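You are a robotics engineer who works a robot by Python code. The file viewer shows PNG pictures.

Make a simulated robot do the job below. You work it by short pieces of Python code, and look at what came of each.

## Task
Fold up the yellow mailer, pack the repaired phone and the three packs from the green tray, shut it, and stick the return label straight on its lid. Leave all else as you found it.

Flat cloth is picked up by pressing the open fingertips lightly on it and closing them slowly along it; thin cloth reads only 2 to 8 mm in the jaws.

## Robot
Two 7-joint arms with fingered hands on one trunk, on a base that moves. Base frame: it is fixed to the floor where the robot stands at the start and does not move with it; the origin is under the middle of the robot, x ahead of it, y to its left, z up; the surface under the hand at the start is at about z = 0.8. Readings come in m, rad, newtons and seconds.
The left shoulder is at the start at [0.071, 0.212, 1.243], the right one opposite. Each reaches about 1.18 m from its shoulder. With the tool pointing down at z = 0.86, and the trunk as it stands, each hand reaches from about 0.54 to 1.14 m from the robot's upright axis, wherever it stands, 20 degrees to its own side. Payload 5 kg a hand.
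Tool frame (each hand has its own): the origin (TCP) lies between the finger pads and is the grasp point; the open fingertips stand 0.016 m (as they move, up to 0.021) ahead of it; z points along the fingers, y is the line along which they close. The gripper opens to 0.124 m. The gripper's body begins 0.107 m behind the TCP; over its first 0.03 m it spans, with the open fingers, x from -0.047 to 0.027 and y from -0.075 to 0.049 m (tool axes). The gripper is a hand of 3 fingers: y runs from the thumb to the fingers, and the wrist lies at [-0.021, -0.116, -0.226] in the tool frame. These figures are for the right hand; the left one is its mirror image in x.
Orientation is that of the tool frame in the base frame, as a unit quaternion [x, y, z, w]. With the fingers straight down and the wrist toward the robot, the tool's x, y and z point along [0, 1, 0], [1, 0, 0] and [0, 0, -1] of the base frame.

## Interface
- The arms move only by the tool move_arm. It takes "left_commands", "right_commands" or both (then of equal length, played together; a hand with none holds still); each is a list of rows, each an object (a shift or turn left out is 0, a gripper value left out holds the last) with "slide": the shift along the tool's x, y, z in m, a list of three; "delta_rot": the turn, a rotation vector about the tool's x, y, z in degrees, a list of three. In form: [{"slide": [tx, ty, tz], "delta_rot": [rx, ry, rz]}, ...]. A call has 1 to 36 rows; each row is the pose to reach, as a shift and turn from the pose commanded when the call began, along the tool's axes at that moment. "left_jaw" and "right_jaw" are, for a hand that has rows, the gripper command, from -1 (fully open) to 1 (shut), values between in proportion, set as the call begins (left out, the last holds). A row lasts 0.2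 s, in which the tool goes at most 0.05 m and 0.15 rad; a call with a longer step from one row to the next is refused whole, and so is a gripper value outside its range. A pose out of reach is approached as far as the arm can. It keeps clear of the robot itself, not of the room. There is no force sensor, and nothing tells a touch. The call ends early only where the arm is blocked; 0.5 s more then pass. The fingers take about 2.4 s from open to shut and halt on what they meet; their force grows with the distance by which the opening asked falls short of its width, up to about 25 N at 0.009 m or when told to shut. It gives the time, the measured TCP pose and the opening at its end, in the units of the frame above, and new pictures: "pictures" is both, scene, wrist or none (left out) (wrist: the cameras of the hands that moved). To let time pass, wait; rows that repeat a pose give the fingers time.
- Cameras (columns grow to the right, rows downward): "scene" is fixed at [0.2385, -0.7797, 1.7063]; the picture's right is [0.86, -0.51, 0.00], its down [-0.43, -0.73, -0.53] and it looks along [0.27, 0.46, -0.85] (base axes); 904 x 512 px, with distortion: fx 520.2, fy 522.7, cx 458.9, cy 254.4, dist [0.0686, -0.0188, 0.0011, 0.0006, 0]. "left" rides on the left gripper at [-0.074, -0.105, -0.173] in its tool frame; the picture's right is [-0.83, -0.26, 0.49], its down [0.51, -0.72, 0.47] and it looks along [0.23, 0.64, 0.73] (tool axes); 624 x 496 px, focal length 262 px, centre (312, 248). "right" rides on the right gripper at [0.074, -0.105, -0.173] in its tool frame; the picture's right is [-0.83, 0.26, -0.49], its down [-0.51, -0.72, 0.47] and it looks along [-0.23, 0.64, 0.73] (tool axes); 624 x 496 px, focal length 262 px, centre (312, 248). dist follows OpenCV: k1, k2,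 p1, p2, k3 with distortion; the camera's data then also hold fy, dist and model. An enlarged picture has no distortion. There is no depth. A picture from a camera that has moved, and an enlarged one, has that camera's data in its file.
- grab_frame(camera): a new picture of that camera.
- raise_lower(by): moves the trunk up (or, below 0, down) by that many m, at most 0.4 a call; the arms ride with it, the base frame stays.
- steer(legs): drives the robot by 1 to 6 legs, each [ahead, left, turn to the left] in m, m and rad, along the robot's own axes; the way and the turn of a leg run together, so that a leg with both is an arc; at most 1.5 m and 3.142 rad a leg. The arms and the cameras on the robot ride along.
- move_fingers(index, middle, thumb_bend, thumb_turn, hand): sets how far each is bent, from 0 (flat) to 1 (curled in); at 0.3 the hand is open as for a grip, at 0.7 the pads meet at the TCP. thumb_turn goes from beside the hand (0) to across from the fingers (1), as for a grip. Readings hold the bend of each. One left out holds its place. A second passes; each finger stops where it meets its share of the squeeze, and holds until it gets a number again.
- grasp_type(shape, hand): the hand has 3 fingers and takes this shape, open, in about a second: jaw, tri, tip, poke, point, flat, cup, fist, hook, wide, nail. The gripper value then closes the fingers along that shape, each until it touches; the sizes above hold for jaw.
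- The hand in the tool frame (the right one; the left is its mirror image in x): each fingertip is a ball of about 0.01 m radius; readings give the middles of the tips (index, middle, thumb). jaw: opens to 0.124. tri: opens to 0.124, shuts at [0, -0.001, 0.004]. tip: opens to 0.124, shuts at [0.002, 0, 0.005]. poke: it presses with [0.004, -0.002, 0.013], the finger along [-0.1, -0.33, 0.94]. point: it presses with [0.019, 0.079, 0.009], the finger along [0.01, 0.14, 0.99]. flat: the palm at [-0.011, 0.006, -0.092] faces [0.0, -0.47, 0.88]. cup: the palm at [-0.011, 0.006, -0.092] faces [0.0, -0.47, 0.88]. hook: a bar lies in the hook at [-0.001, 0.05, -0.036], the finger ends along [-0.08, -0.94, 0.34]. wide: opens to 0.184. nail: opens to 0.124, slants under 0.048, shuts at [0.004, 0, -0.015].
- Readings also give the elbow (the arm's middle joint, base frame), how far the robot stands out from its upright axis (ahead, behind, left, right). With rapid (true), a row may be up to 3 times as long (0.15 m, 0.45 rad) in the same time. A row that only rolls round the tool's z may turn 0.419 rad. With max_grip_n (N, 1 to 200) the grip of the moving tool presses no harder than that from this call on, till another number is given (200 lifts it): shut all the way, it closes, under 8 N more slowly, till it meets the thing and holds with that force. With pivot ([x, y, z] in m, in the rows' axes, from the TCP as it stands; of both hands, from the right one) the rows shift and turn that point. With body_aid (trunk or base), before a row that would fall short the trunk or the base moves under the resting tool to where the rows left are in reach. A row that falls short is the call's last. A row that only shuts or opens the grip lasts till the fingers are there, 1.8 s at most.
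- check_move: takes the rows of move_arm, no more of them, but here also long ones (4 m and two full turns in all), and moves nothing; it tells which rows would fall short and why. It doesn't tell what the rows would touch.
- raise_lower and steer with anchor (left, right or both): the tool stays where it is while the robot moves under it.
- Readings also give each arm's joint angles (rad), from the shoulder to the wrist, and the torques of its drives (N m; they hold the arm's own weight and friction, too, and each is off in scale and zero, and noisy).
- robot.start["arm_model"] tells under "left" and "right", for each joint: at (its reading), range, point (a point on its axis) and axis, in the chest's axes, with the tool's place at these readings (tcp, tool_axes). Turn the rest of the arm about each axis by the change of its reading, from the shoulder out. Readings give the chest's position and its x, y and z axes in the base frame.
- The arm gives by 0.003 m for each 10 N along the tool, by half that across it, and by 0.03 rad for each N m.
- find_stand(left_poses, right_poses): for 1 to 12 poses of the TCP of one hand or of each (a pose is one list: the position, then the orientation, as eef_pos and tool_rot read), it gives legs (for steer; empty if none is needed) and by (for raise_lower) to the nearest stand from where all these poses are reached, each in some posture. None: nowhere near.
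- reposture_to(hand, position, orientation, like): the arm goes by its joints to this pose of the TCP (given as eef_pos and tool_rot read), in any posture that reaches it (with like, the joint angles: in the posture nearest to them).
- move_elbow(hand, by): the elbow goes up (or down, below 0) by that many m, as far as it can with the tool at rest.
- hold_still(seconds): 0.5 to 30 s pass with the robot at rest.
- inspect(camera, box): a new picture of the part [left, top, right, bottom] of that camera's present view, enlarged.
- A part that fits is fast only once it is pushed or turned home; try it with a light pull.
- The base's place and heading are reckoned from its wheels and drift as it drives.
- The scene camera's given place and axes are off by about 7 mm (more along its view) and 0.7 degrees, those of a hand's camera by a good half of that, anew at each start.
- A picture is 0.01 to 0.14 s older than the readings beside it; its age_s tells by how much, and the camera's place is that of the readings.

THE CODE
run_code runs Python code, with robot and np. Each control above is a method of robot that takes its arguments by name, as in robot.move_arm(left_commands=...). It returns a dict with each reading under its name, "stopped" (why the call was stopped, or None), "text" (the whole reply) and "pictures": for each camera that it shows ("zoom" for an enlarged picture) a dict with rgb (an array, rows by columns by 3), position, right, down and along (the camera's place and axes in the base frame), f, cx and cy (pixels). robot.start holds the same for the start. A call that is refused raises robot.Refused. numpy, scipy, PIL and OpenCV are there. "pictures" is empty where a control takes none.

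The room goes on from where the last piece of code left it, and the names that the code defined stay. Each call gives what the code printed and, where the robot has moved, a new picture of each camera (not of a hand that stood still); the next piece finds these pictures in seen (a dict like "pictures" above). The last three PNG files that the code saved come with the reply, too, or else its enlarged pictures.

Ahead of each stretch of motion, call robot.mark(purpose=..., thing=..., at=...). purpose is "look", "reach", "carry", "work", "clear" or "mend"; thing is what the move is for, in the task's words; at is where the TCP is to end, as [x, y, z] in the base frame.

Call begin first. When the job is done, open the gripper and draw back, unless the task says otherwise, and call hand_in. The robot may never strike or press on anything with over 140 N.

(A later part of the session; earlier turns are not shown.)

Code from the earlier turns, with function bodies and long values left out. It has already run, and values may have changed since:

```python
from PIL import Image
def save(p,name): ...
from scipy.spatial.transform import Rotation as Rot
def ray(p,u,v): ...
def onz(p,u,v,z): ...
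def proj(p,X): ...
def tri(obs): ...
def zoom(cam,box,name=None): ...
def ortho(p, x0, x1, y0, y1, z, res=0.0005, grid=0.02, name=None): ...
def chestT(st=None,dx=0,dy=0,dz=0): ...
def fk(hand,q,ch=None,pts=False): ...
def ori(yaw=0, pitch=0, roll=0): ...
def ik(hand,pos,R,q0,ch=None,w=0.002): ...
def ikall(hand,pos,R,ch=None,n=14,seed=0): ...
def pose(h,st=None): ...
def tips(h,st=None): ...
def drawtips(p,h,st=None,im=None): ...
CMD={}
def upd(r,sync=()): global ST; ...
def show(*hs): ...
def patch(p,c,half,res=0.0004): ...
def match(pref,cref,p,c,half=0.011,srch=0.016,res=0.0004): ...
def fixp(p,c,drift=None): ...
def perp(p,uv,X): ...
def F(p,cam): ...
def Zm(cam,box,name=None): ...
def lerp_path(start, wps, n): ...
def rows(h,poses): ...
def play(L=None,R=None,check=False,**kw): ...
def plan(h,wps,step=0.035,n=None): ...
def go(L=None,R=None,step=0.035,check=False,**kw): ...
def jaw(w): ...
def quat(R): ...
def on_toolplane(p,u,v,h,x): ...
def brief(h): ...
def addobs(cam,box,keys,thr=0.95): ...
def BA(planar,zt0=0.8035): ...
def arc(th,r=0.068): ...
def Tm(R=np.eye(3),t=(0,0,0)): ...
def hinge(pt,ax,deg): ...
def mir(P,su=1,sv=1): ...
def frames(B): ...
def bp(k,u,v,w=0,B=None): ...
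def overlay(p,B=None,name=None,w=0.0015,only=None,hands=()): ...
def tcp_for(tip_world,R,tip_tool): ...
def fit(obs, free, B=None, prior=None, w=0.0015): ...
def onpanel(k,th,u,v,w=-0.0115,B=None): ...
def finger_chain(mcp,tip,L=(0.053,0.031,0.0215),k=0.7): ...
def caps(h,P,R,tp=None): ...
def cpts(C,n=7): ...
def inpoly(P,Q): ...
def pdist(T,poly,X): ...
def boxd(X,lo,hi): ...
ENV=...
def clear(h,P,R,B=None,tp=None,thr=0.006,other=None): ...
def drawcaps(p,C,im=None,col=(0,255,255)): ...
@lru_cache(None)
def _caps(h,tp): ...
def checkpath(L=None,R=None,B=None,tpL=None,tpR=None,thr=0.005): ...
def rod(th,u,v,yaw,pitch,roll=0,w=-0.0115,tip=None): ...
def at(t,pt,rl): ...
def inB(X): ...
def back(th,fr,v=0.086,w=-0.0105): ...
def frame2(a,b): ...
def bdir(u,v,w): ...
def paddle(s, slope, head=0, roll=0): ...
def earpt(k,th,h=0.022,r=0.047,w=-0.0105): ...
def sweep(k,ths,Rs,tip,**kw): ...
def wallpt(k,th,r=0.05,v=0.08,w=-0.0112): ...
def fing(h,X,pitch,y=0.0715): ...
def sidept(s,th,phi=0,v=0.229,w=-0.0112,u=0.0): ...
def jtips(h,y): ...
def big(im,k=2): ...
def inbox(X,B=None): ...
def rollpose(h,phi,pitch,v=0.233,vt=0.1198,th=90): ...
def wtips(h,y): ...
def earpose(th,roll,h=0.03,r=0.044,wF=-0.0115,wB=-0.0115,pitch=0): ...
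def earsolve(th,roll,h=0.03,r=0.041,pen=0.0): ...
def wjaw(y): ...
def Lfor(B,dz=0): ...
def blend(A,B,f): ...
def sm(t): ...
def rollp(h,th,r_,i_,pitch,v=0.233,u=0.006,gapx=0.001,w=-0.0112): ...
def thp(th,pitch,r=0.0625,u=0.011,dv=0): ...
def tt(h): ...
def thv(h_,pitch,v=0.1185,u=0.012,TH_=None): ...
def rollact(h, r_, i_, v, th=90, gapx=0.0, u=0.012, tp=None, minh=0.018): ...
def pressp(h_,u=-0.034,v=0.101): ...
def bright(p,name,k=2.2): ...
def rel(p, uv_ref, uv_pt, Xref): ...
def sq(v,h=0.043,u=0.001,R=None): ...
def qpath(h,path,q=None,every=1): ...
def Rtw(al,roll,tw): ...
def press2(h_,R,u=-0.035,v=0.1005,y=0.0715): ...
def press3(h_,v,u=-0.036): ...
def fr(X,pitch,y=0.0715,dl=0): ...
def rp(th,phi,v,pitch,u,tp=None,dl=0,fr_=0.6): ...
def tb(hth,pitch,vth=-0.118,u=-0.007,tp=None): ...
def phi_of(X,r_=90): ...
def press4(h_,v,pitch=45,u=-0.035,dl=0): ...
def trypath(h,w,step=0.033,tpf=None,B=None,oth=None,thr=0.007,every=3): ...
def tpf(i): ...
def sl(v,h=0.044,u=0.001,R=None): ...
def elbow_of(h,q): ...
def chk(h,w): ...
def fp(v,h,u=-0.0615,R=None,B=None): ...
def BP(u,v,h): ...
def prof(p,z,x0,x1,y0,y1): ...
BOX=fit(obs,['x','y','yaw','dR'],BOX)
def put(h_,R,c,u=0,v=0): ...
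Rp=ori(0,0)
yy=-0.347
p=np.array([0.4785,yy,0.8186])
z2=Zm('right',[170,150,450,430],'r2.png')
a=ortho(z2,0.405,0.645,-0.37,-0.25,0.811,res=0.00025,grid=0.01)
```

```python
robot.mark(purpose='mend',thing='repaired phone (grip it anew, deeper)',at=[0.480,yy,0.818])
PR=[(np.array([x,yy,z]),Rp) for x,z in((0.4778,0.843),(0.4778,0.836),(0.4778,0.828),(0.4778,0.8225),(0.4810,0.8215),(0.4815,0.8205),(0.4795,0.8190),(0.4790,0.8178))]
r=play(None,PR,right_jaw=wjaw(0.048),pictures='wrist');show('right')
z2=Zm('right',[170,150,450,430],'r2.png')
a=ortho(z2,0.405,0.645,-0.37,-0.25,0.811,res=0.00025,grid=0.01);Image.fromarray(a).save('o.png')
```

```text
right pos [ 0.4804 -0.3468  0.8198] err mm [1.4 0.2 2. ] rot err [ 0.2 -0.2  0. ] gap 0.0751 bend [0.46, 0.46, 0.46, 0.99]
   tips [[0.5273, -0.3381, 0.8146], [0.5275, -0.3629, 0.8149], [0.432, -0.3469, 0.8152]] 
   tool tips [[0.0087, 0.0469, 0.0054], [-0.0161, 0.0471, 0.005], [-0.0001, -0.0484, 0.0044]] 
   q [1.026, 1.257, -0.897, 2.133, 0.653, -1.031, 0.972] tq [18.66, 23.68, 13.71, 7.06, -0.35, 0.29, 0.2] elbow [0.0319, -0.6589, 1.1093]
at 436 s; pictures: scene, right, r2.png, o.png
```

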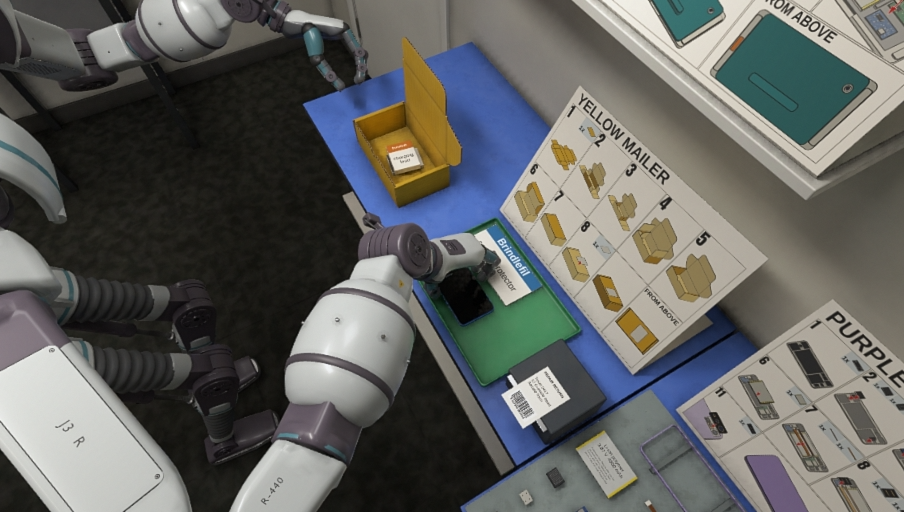

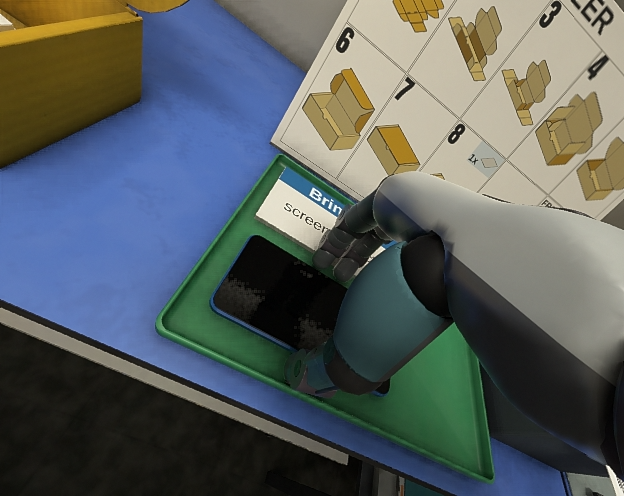

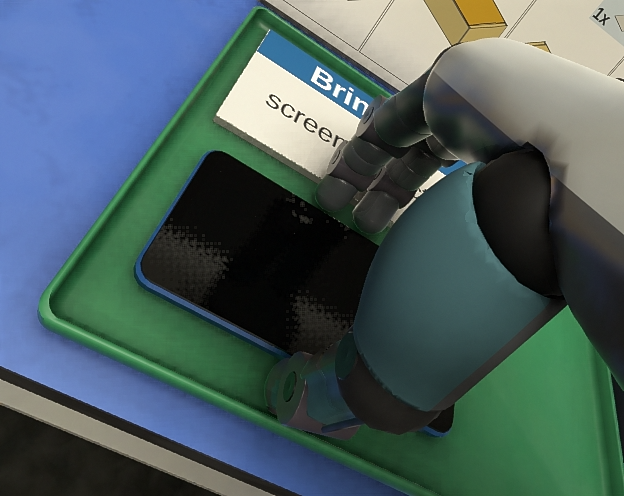

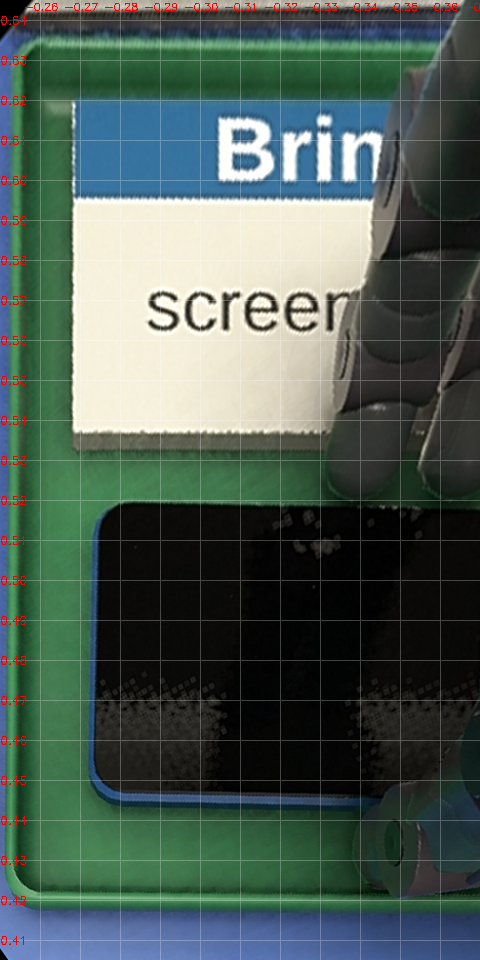

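```python
p=np.array([0.4795,yy,0.8186])
r=play(None,[(p,Rp)]*4,right_jaw=1,max_grip_n=15);show('right')
r=upd(robot.hold_still(seconds=1.5));show('right')
```

```text
right pos [ 0.4804 -0.3467  0.8199] err mm [0.9 0.3 1.3] rot err [ 0.2 -0.4  0. ] gap 0.0679 bend [0.48, 0.48, 0.48, 1.0]
   tips [[0.5235, -0.3375, 0.8142], [0.5238, -0.3625, 0.8159], [0.4335, -0.3468, 0.8152]] 
   tool tips [[0.0092, 0.0431, 0.006], [-0.0158, 0.0434, 0.0042], [-0.0001, -0.0469, 0.0044]] 
   q [1.026, 1.257, -0.897, 2.133, 0.653, -1.031, 0.974] tq [20.52, 23.83, 15.3, 5.11, -0.77, 0.41, 0.19] elbow [0.0319, -0.6589, 1.1093]
right pos [ 0.4805 -0.3467  0.8199] err mm [1.  0.3 1.3] rot err [ 0.2 -0.4 -0.2] gap 0.0686 bend [0.48, 0.48, 0.48, 1.0]
   tips [[0.5237, -0.3376, 0.8142], [0.5244, -0.3631, 0.8147], [0.4336, -0.3466, 0.8152]] 
   tool tips [[0.0092, 0.0431, 0.006], [-0.0163, 0.0439, 0.0054], [-0.0001, -0.0469, 0.0044]] 
   q [1.026, 1.257, -0.897, 2.133, 0.651, -1.031, 0.974] tq [19.85, 23.81, 14.82, 5.84, -0.7, 0.68, 0.22] elbow [0.0319, -0.6589, 1.1093]
at 438 s; pictures: scene, right
```

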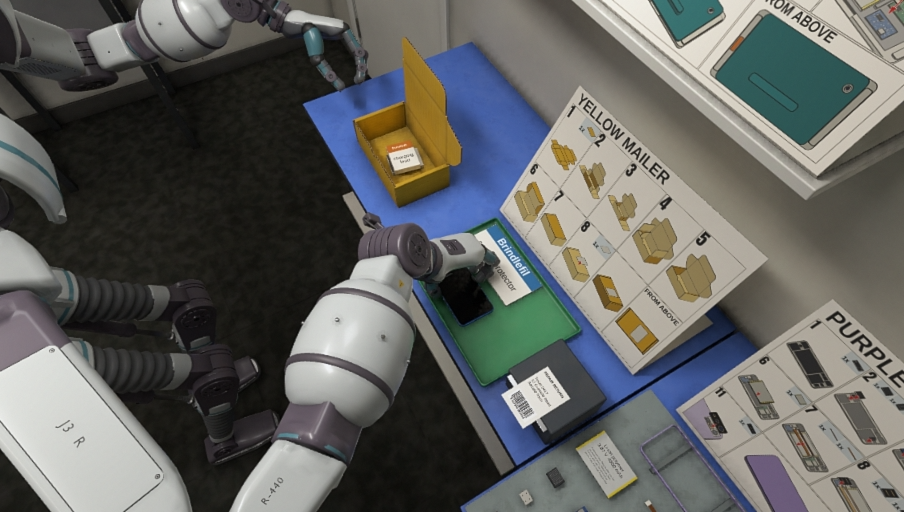

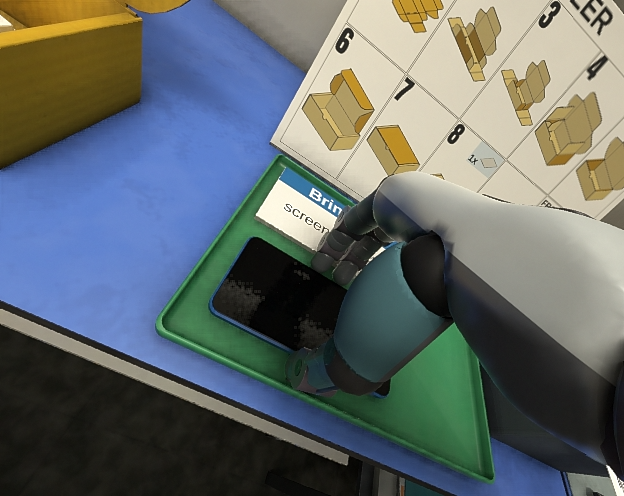

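```python
robot.mark(purpose='carry',thing='repaired phone into the yellow mailer',at=BP(0,0,0.063).tolist())
r=play(None,[(p+[0,0,0.003],Rp),(p+[0,0,0.006],Rp),(p+[0,0,0.010],Rp)],pictures='wrist');show('right')
z2=Zm('right',[170,150,450,430],'r2.png');zp=Zm('left',[500,270,624,400],'p.png')
```

```text
right pos [ 0.4797 -0.3481  0.8279] err mm [ 0.2 -1.1 -0.7] rot err [ 0.2 -0.4  0. ] gap 0.0544 bend [0.54, 0.51, 0.53, 1.0]
   tips [[0.5143, -0.3392, 0.8228], [0.5191, -0.3643, 0.8237], [0.444, -0.3469, 0.8232]] 
   tool tips [[0.0089, 0.0346, 0.0054], [-0.0162, 0.0394, 0.0044], [0.0012, -0.0357, 0.0045]] 
   q [1.031, 1.264, -0.89, 2.143, 0.665, -1.04, 0.969] tq [22.86, 24.69, 18.93, 6.39, -0.94, 0.96, 0.37] elbow [0.0362, -0.6606, 1.1106]
at 440 s; pictures: scene, right, r2.png, p.png
```

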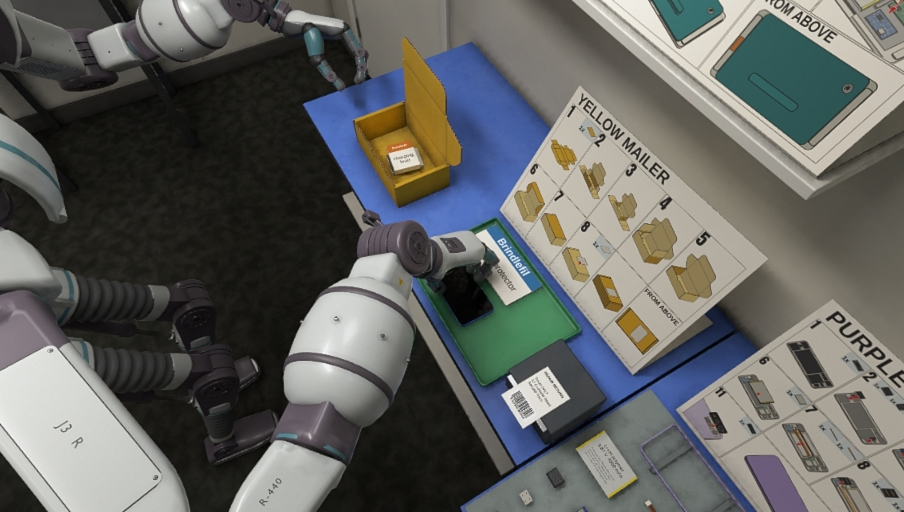

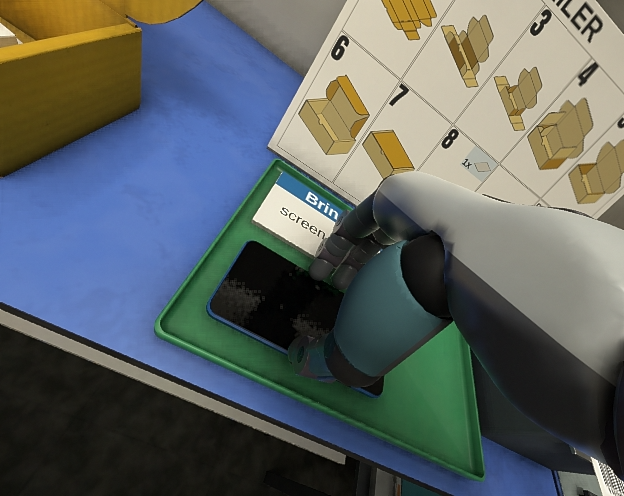

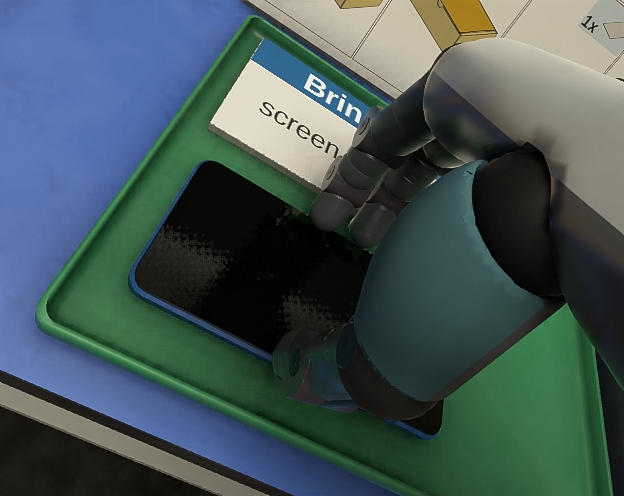

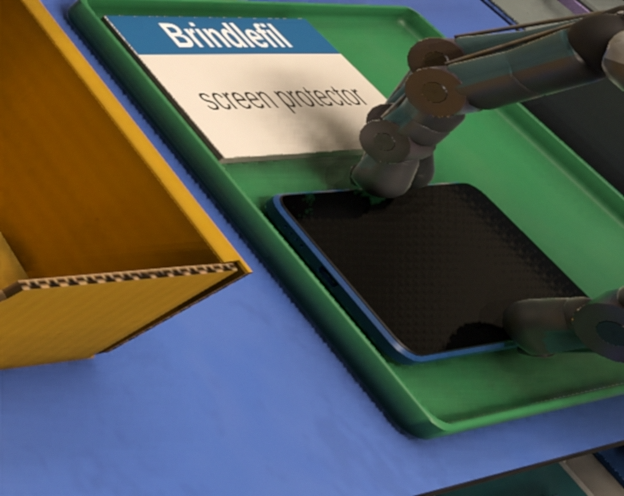

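```python
def Rroll(rho,yaw=0,y=0.046,tilt=0):
    d=np.array([-0.016,2*y+0.001,0.001]);a=np.radians(rho)
    W=Rot.from_euler('z',yaw,degrees=True).as_matrix()@Rot.from_euler('y',-tilt,degrees=True).as_matrix()@frame2([1,0,0],[0,np.sin(a),-np.cos(a)])
    return W@frame2(d,[0,0,1]).T
MID=np.array([-0.008,-0.0007,0.0047])
def rp(X,R): return (tcp_for(X,R,MID),R)
Rr=Rroll(63)
ENV2=dict(ENV);ENV.pop('tray',None)
ENV.update({'rimN':([0.417,-0.548,0.8],[0.421,-0.25,0.8125]),'rimL':([0.417,-0.254,0.8],[0.632,-0.25,0.8125]),'rimF':([0.628,-0.548,0.8],[0.632,-0.25,0.8125]),'rimR':([0.417,-0.548,0.8],[0.632,-0.544,0.8125]),'prot':([0.536,-0.435,0.8],[0.6195,-0.267,0.8085])})
P,R=rp([0.4805,-0.300,0.8117],Rr)
print((P+np.array(jtips('right',0.047))@R.T).round(4))
print(clear('right',P,R,BOX,jtips('right',0.047),0.03))
wr=[(CMD['right'][0]+[0,0.003,0.018],Rp),rp([0.479,-0.325,0.85],Rroll(30)),rp([0.4795,-0.302,0.835],Rr)]
PR=trypath('right',wr,tpf=lambda i:jtips('right',0.047))
r=play(None,PR+[rp([0.4805,-0.300,0.8117],Rr)],check=True)
```

```text
[[ 0.5247 -0.2891  0.8335]
 [ 0.5288 -0.3     0.8122]
 [ 0.4325 -0.3002  0.8117]]
{'idx3~table': 22.7, 'mid1~table': 24.3, 'mid2~table': 10.5, 'mid3~table': 1.4, 'th1~table': 29.9, 'th1b~table': 25.4, 'th2~table': 9.4, 'th3~table': 0.4, 'wrist~table': 29.3, 'wrist2~label': 17.7, 'th1~rimN': 19.2, 'th1b~rimN': 14.3, 'th2~rimN': -1.7, 'th3~rimN': -1.7, 'palm~rimN': 25.2, 'wrist~rimN': 18.6, 'wrist2~rimN': 30.0, 'idx2~prot': 24.2, 'idx3~prot': 17.1, 'mid1~prot': 16.3, 'mid2~prot': 2.5, 'mid3~prot': -2.3}
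12 rows
0 [ 1.05  1.27 -0.88  2.16  0.71 -1.06  0.96] 0.0
3 [ 1.    1.36 -0.86  2.1   0.97 -0.69  0.85] 0.0
6 [ 0.91  1.39 -0.85  1.98  1.66 -0.36  0.3 ] 0.0
9 [ 0.52  1.23 -0.45  1.85  2.31 -0.44 -0.29] 0.0
11 [ 0.45  1.11 -0.33  1.78  2.43 -0.54 -0.39] 0.0
every row is in reach
right fingertips at the last pose, as now bent (base frame): [[0.513, -0.291, 0.83], [0.521, -0.301, 0.81], [0.445, -0.299, 0.813]]
at 440 s; pictures: scene
```

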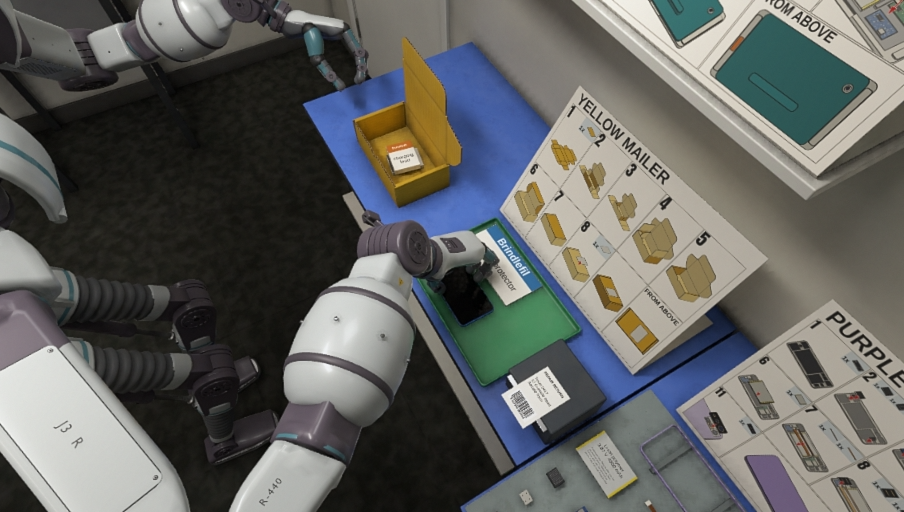

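```python
Rr=Rroll(63,4)
wr=[(CMD['right'][0]+[0,0.003,0.018],Rp),rp([0.479,-0.325,0.85],Rroll(30,2)),rp([0.4795,-0.300,0.832],Rr)]
PR=plan('right',wr,step=0.035)
robot.mark(purpose='mend',thing='repaired phone (pinch its left end low, to prop it on the tray rim)',at=rp([0.4805,-0.300,0.8117],Rr)[0].tolist())
r=play(None,PR,right_jaw=wjaw(0.047),pictures='wrist');show('right')
pr=F(r['pictures']['right'],'right')
zp=Zm('left',[500,270,624,400],'p.png');z2=Zm('right',[200,170,440,430],'r2.png')
a=ortho(z2,0.405,0.645,-0.37,-0.23,0.8115,res=0.00025,grid=0.01);Image.fromarray(a).save('o.png')
```

```text
right pos [ 0.4799 -0.3008  0.8413] err mm [ 1.1 -0.2  0. ] rot err [ 0.1 -0.3  0.1] gap 0.0714 bend [0.46, 0.46, 0.48, 1.0]
   tips [[0.523, -0.2865, 0.8533], [0.5284, -0.2967, 0.8326], [0.4333, -0.3043, 0.8325]] 
   tool tips [[0.0079, 0.046, 0.0051], [-0.0158, 0.0466, 0.0051], [0.0003, -0.0474, 0.0032]] 
   q [0.565, 1.154, -0.48, 1.733, 2.564, -0.593, -0.504] tq [21.57, 32.79, 18.11, 8.82, 1.0, -0.2, 0.31] elbow [-0.0254, -0.6419, 1.0411]
at 442 s; pictures: scene, right, p.png, r2.png, o.png
```

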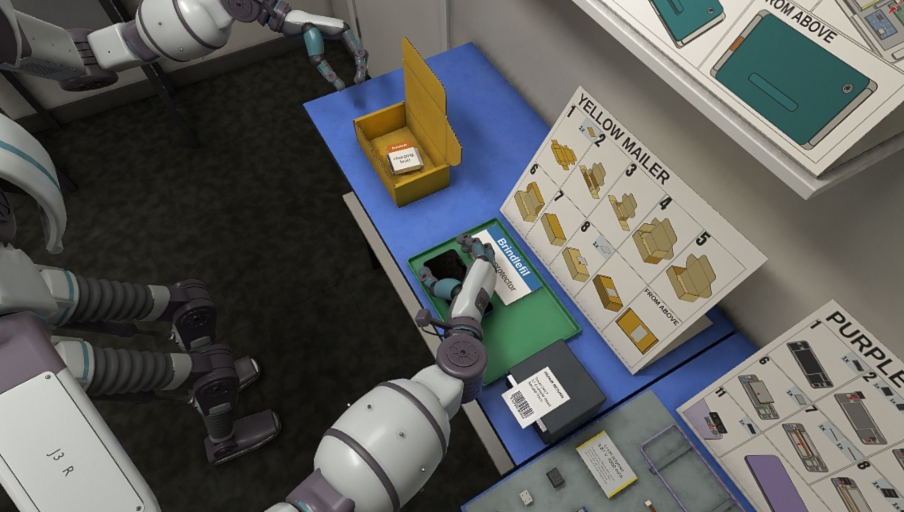

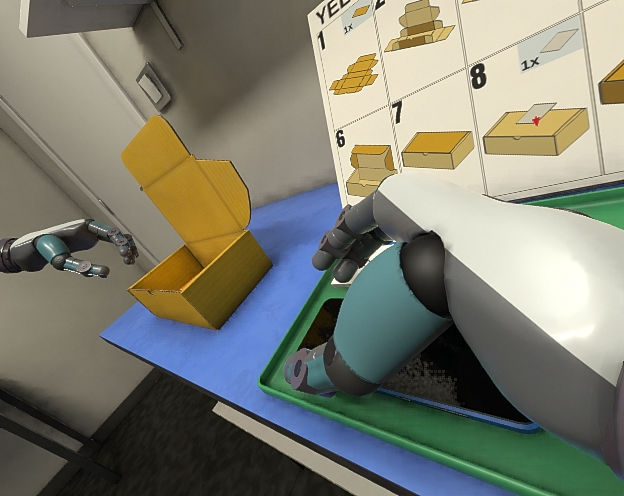

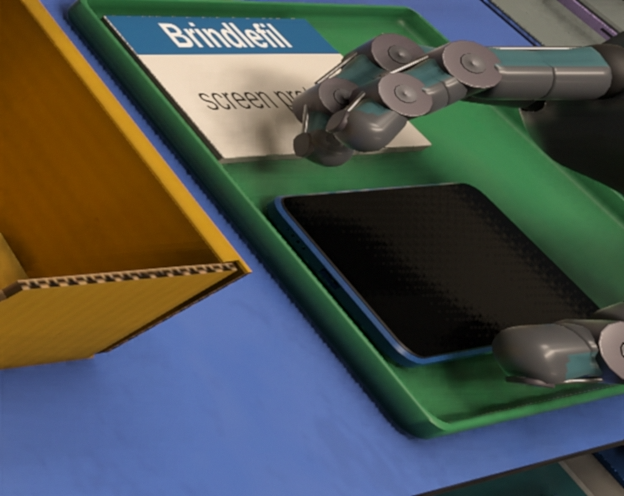

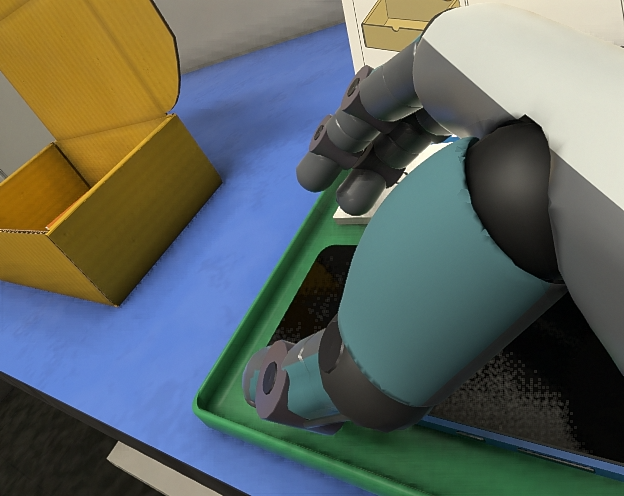

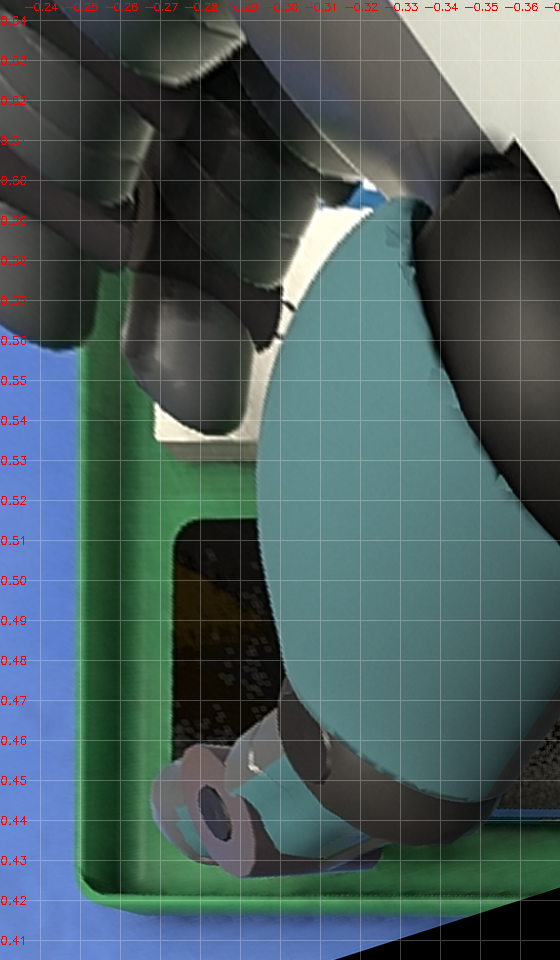

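```python
Xp=np.array([0.4783,-0.300,0.8108])
r=play(None,[rp(Xp+[0,0,dz],Rr) for dz in(0.011,0.004,0.0)],pictures='wrist');show('right')
zp=Zm('left',[500,270,624,400],'p.png');z2=Zm('right',[200,170,440,430],'r2.png')
```

```text
right pos [ 0.4791 -0.3019  0.8221] err mm [ 1.5 -1.3  2. ] rot err [ 0.2 -0.1  0.1] gap 0.0722 bend [0.46, 0.46, 0.47, 0.98]
   tips [[0.5222, -0.2876, 0.834], [0.5263, -0.2974, 0.8139], [0.4318, -0.3029, 0.8161]] 
   tool tips [[0.0079, 0.046, 0.0051], [-0.0148, 0.0455, 0.0052], [0.0039, -0.0473, 0.0043]] 
   q [0.532, 1.098, -0.431, 1.702, 2.496, -0.628, -0.485] tq [16.4, 29.92, 12.45, 6.83, -0.39, 0.02, -0.24] elbow [-0.0308, -0.6309, 1.0167]
at 444 s; pictures: scene, right, p.png, r2.png
```

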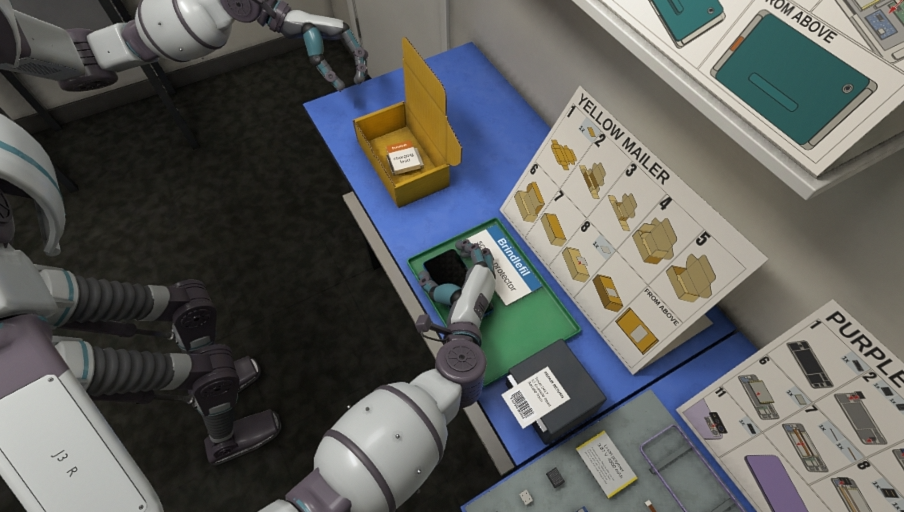

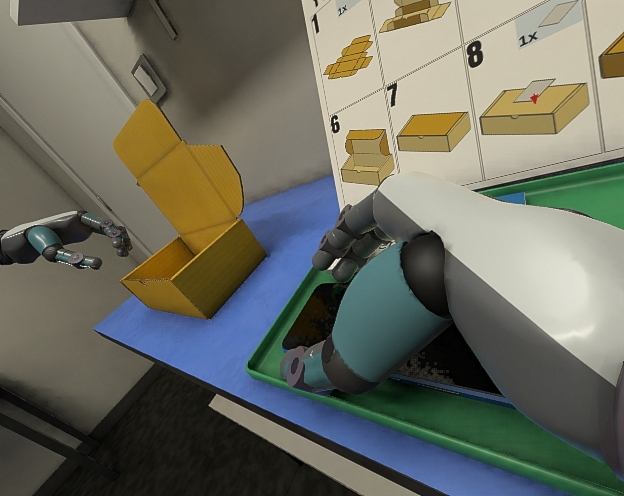

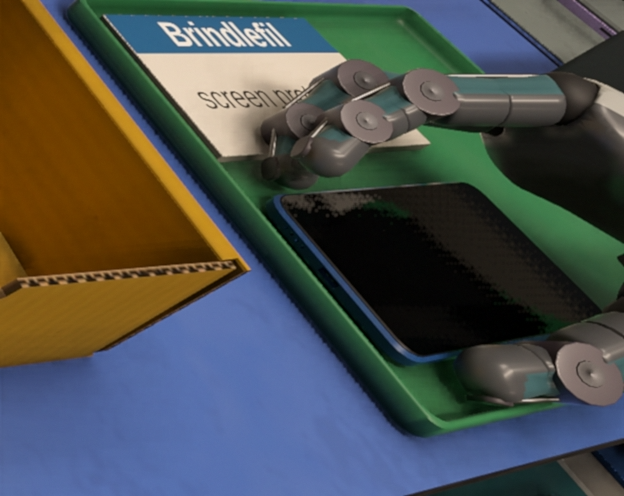

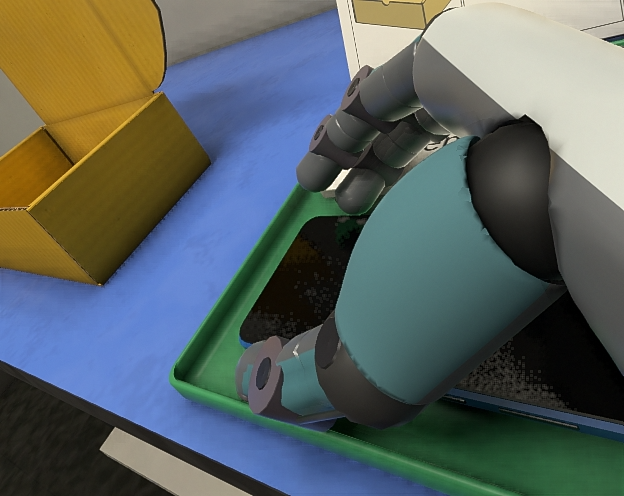

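```python
r=play(None,[rp(Xp+[0.0008,0,0],Rr)]*5,right_jaw=wjaw(0.036),max_grip_n=14,pictures='wrist');show('right')
r=upd(robot.hold_still(seconds=1.0));show('right')
T_=tips('right');print('mid-thumb',np.linalg.norm(T_[1]-T_[2]))
zp=Zm('left',[500,270,624,400],'p.png');z2=Zm('right',[200,170,440,430],'r2.png')
```

```text
right pos [ 0.4797 -0.3018  0.8214] err mm [ 1.3 -1.2  1.3] rot err [ 0.2 -0.1 -0.1] gap 0.0533 bend [0.61, 0.48, 0.53, 0.98]
   tips [[0.5033, -0.2907, 0.8318], [0.5258, -0.2979, 0.8131], [0.4447, -0.301, 0.8199]] 
   tool tips [[0.0092, 0.0262, 0.0041], [-0.0149, 0.0443, 0.005], [0.0061, -0.0344, 0.0031]] 
   q [0.531, 1.096, -0.428, 1.702, 2.498, -0.625, -0.487] tq [14.3, 31.33, 11.72, 6.01, -0.81, -0.02, -0.45] elbow [-0.0287, -0.6293, 1.013]
right pos [ 0.478  -0.301   0.8236] err mm [-0.4 -0.4  3.5] rot err [ 0.   0.1 -0.2] gap 0.0531 bend [0.57, 0.49, 0.53, 0.98]
   tips [[0.5056, -0.2889, 0.8336], [0.5222, -0.2974, 0.8143], [0.4412, -0.3007, 0.8224]] 
   tool tips [[0.0086, 0.0302, 0.0049], [-0.0153, 0.0423, 0.0052], [0.0064, -0.0362, 0.0026]] 
   q [0.536, 1.098, -0.433, 1.702, 2.496, -0.625, -0.48] tq [12.84, 31.44, 12.09, 7.04, -0.95, -0.26, -0.5] elbow [-0.0293, -0.6322, 1.0157]
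mid-thumb 0.08148558154667604
at 446 s; pictures: scene, right, p.png, r2.png
```

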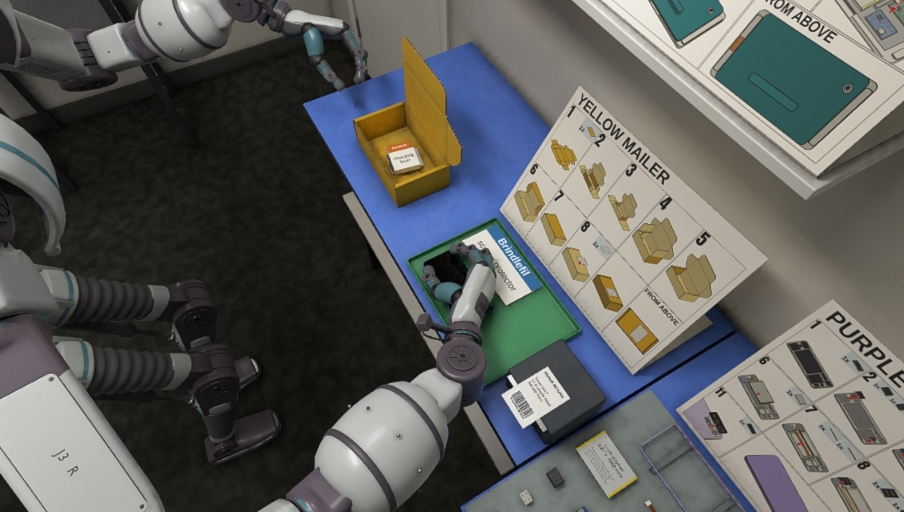

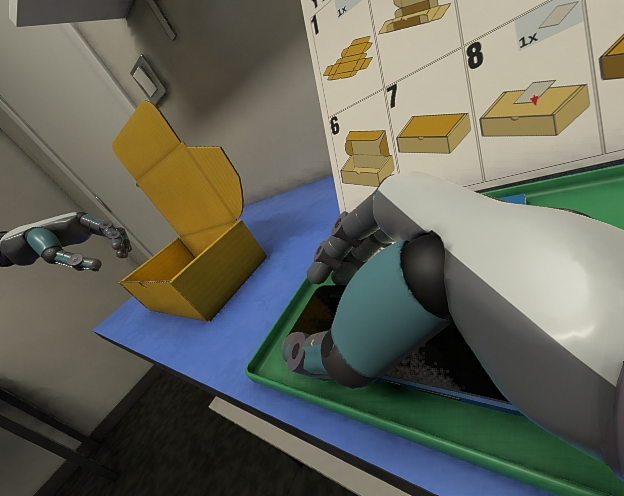

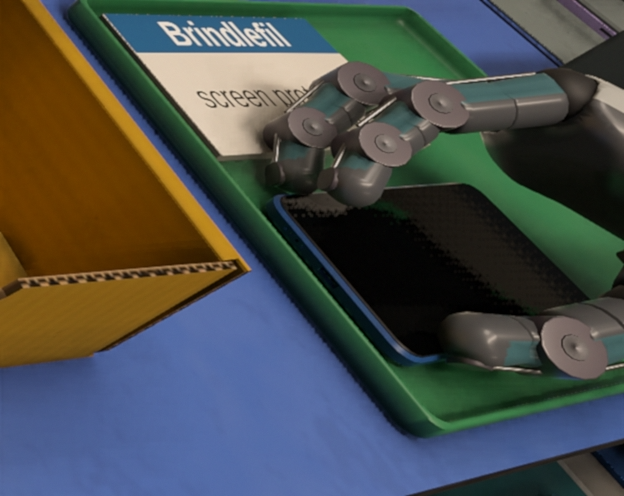

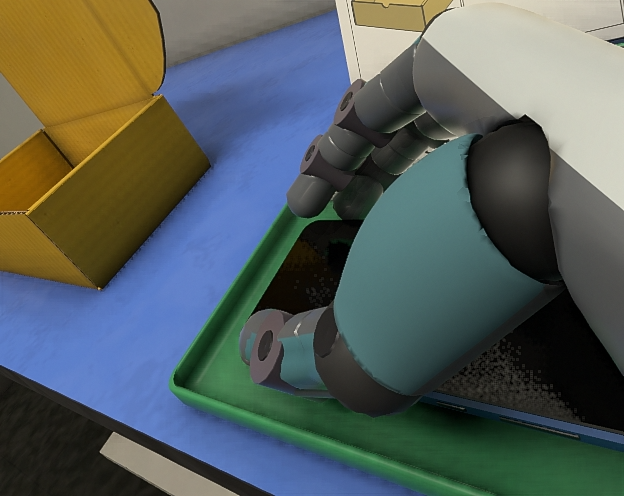

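```python
a=ortho(z2,0.405,0.645,-0.40,-0.23,0.8125,res=0.00025,grid=0.01);Image.fromarray(a).save('o.png')
za=Zm('right',[400,350,560,440],'a.png')
zb=Zm('scene',[415,235,505,300],'b.png')
```

```text
at 446 s; pictures: o.png, a.png, b.png
```

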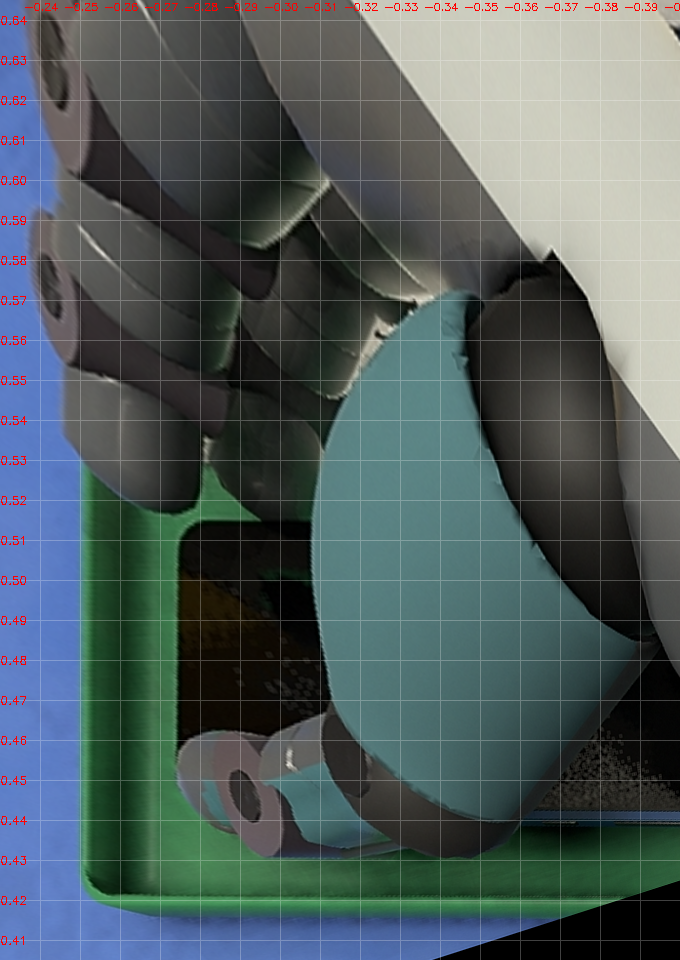

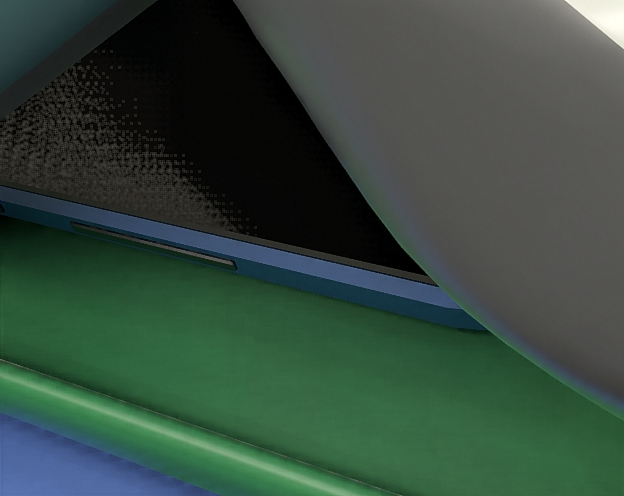

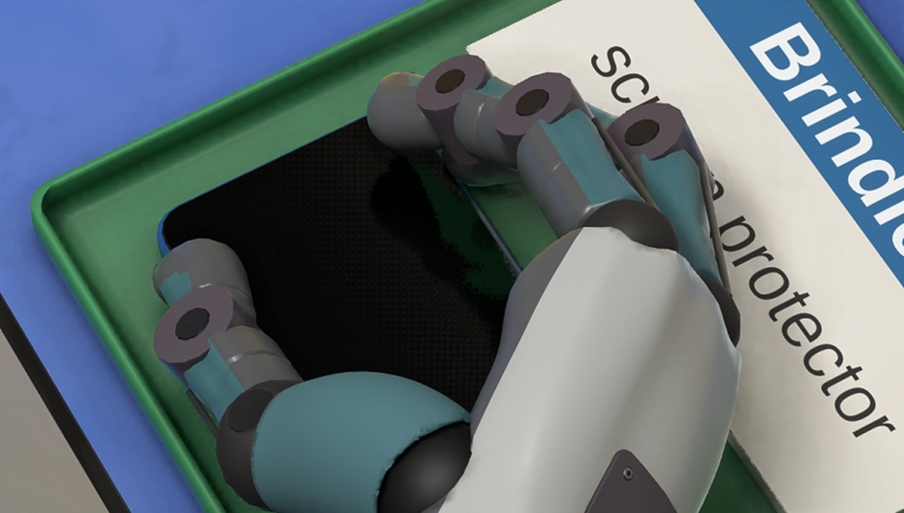

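```python
c0=CMD['right'];piv=np.array([0.442,-0.301,0.8100])
def about(pose_,piv,rv,shift=(0,0,0)):
    Q=Rot.from_rotvec(np.radians(rv)).as_matrix();return (piv+Q@(pose_[0]-piv)+np.array(shift,float),Q@pose_[1])
ax=np.array([0,-1.,0])
PR=[about(c0,piv,ax*a,(0,0,dz)) for a,dz in((2.5,0.0005),(5.5,0.001),(9,0.0015))]
print((PR[-1][0]+tt('right')@PR[-1][1].T).round(4),clear('right',*PR[-1],BOX,tt('right'),0.012))
robot.mark(purpose='mend',thing='repaired phone (raise its far edge)',at=PR[-1][0].tolist())
r=play(None,PR,max_grip_n=7,pictures='wrist');show('right')
zp=Zm('left',[500,270,624,400],'p.png');z2=Zm('right',[200,170,440,430],'r2.png')
```

```text
[[ 0.5021 -0.2884  0.8414]
 [ 0.5215 -0.2969  0.825 ]
 [ 0.4402 -0.3004  0.8202]] {'th3~table': 8.9, 'wrist2~label': 10.3, 'th2~rimN': 3.3, 'th3~rimN': 5.0, 'mid3~prot': 11.7}
right pos [ 0.4769 -0.3016  0.8298] err mm [ 0.5 -1.   2.7] rot err [0.2 0.3 0.2] gap 0.052 bend [0.54, 0.53, 0.53, 0.98]
   tips [[0.507, -0.2881, 0.8456], [0.5156, -0.2999, 0.8262], [0.443, -0.3014, 0.8231]] 
   tool tips [[0.0091, 0.035, 0.0053], [-0.0151, 0.0357, 0.0037], [0.0057, -0.034, 0.0027]] 
   q [0.433, 1.011, -0.267, 1.716, 2.466, -0.665, -0.613] tq [14.52, 30.41, 11.92, 7.62, -0.52, 0.2, -0.4] elbow [-0.053, -0.6137, 0.9799]
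at 447 s; pictures: scene, right, p.png, r2.png
```

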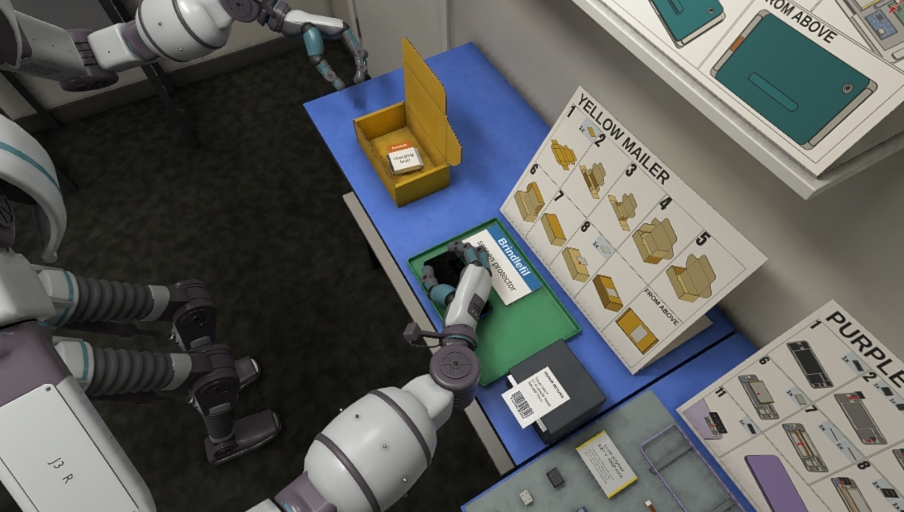

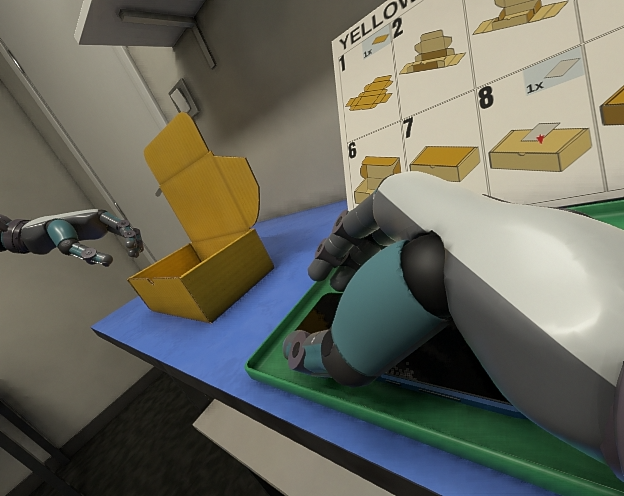

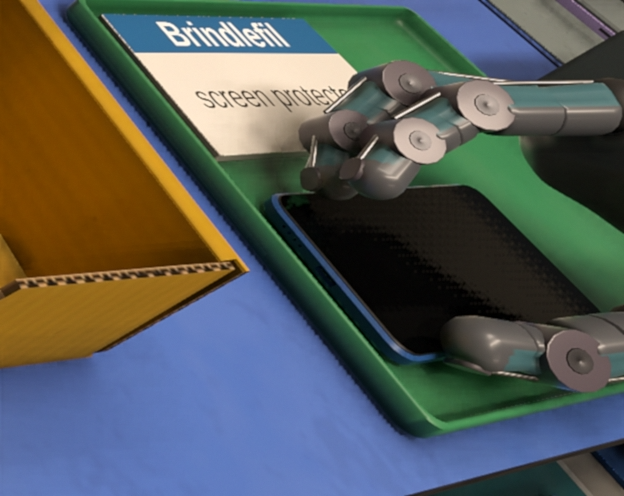

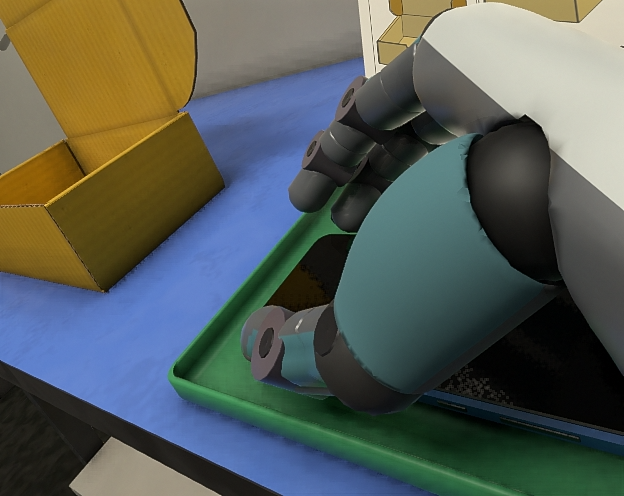

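```python
c0=CMD['right']
wr=[(c0[0]+[0,0.002,0.016],c0[1]),rp([0.478,-0.325,0.85],Rroll(30,2)),(np.array([0.477,-0.347,0.846]),Rp)]
PR=plan('right',wr,step=0.036);checkpath(None,PR,tpR=jtips('right',0.047),thr=0.006)
robot.mark(purpose='mend',thing='repaired phone (slide it to the end of the tray, for a two-handed pick)',at=[0.478,-0.347,0.821])
r=play(None,PR,right_jaw=wjaw(0.048),pictures='wrist');show('right')
zp=Zm('left',[500,270,624,400],'p.png');z2=Zm('right',[170,150,450,430],'r2.png');zs=Zm('scene',[415,245,545,345],'s.png')
a=ortho(z2,0.405,0.645,-0.44,-0.24,0.8125,res=0.0003,grid=0.01);Image.fromarray(a).save('o.png')
```

```text
right pos [ 0.4772 -0.3464  0.8465] err mm [0.2 0.6 0.5] rot err [0.2 0.  0.1] gap 0.0743 bend [0.46, 0.46, 0.46, 0.99]
   tips [[0.5235, -0.3373, 0.8417], [0.5236, -0.3616, 0.8423], [0.4282, -0.3466, 0.8437]] 
   tool tips [[0.009, 0.0463, 0.0048], [-0.0153, 0.0464, 0.0042], [-0.0001, -0.049, 0.0028]] 
   q [0.977, 1.257, -0.792, 2.162, 0.698, -1.086, 0.93] tq [23.13, 24.44, 18.02, 6.72, -0.76, 0.8, 0.26] elbow [0.0318, -0.6572, 1.1097]
at 450 s; pictures: scene, right, r2.png, s.png, o.png
```

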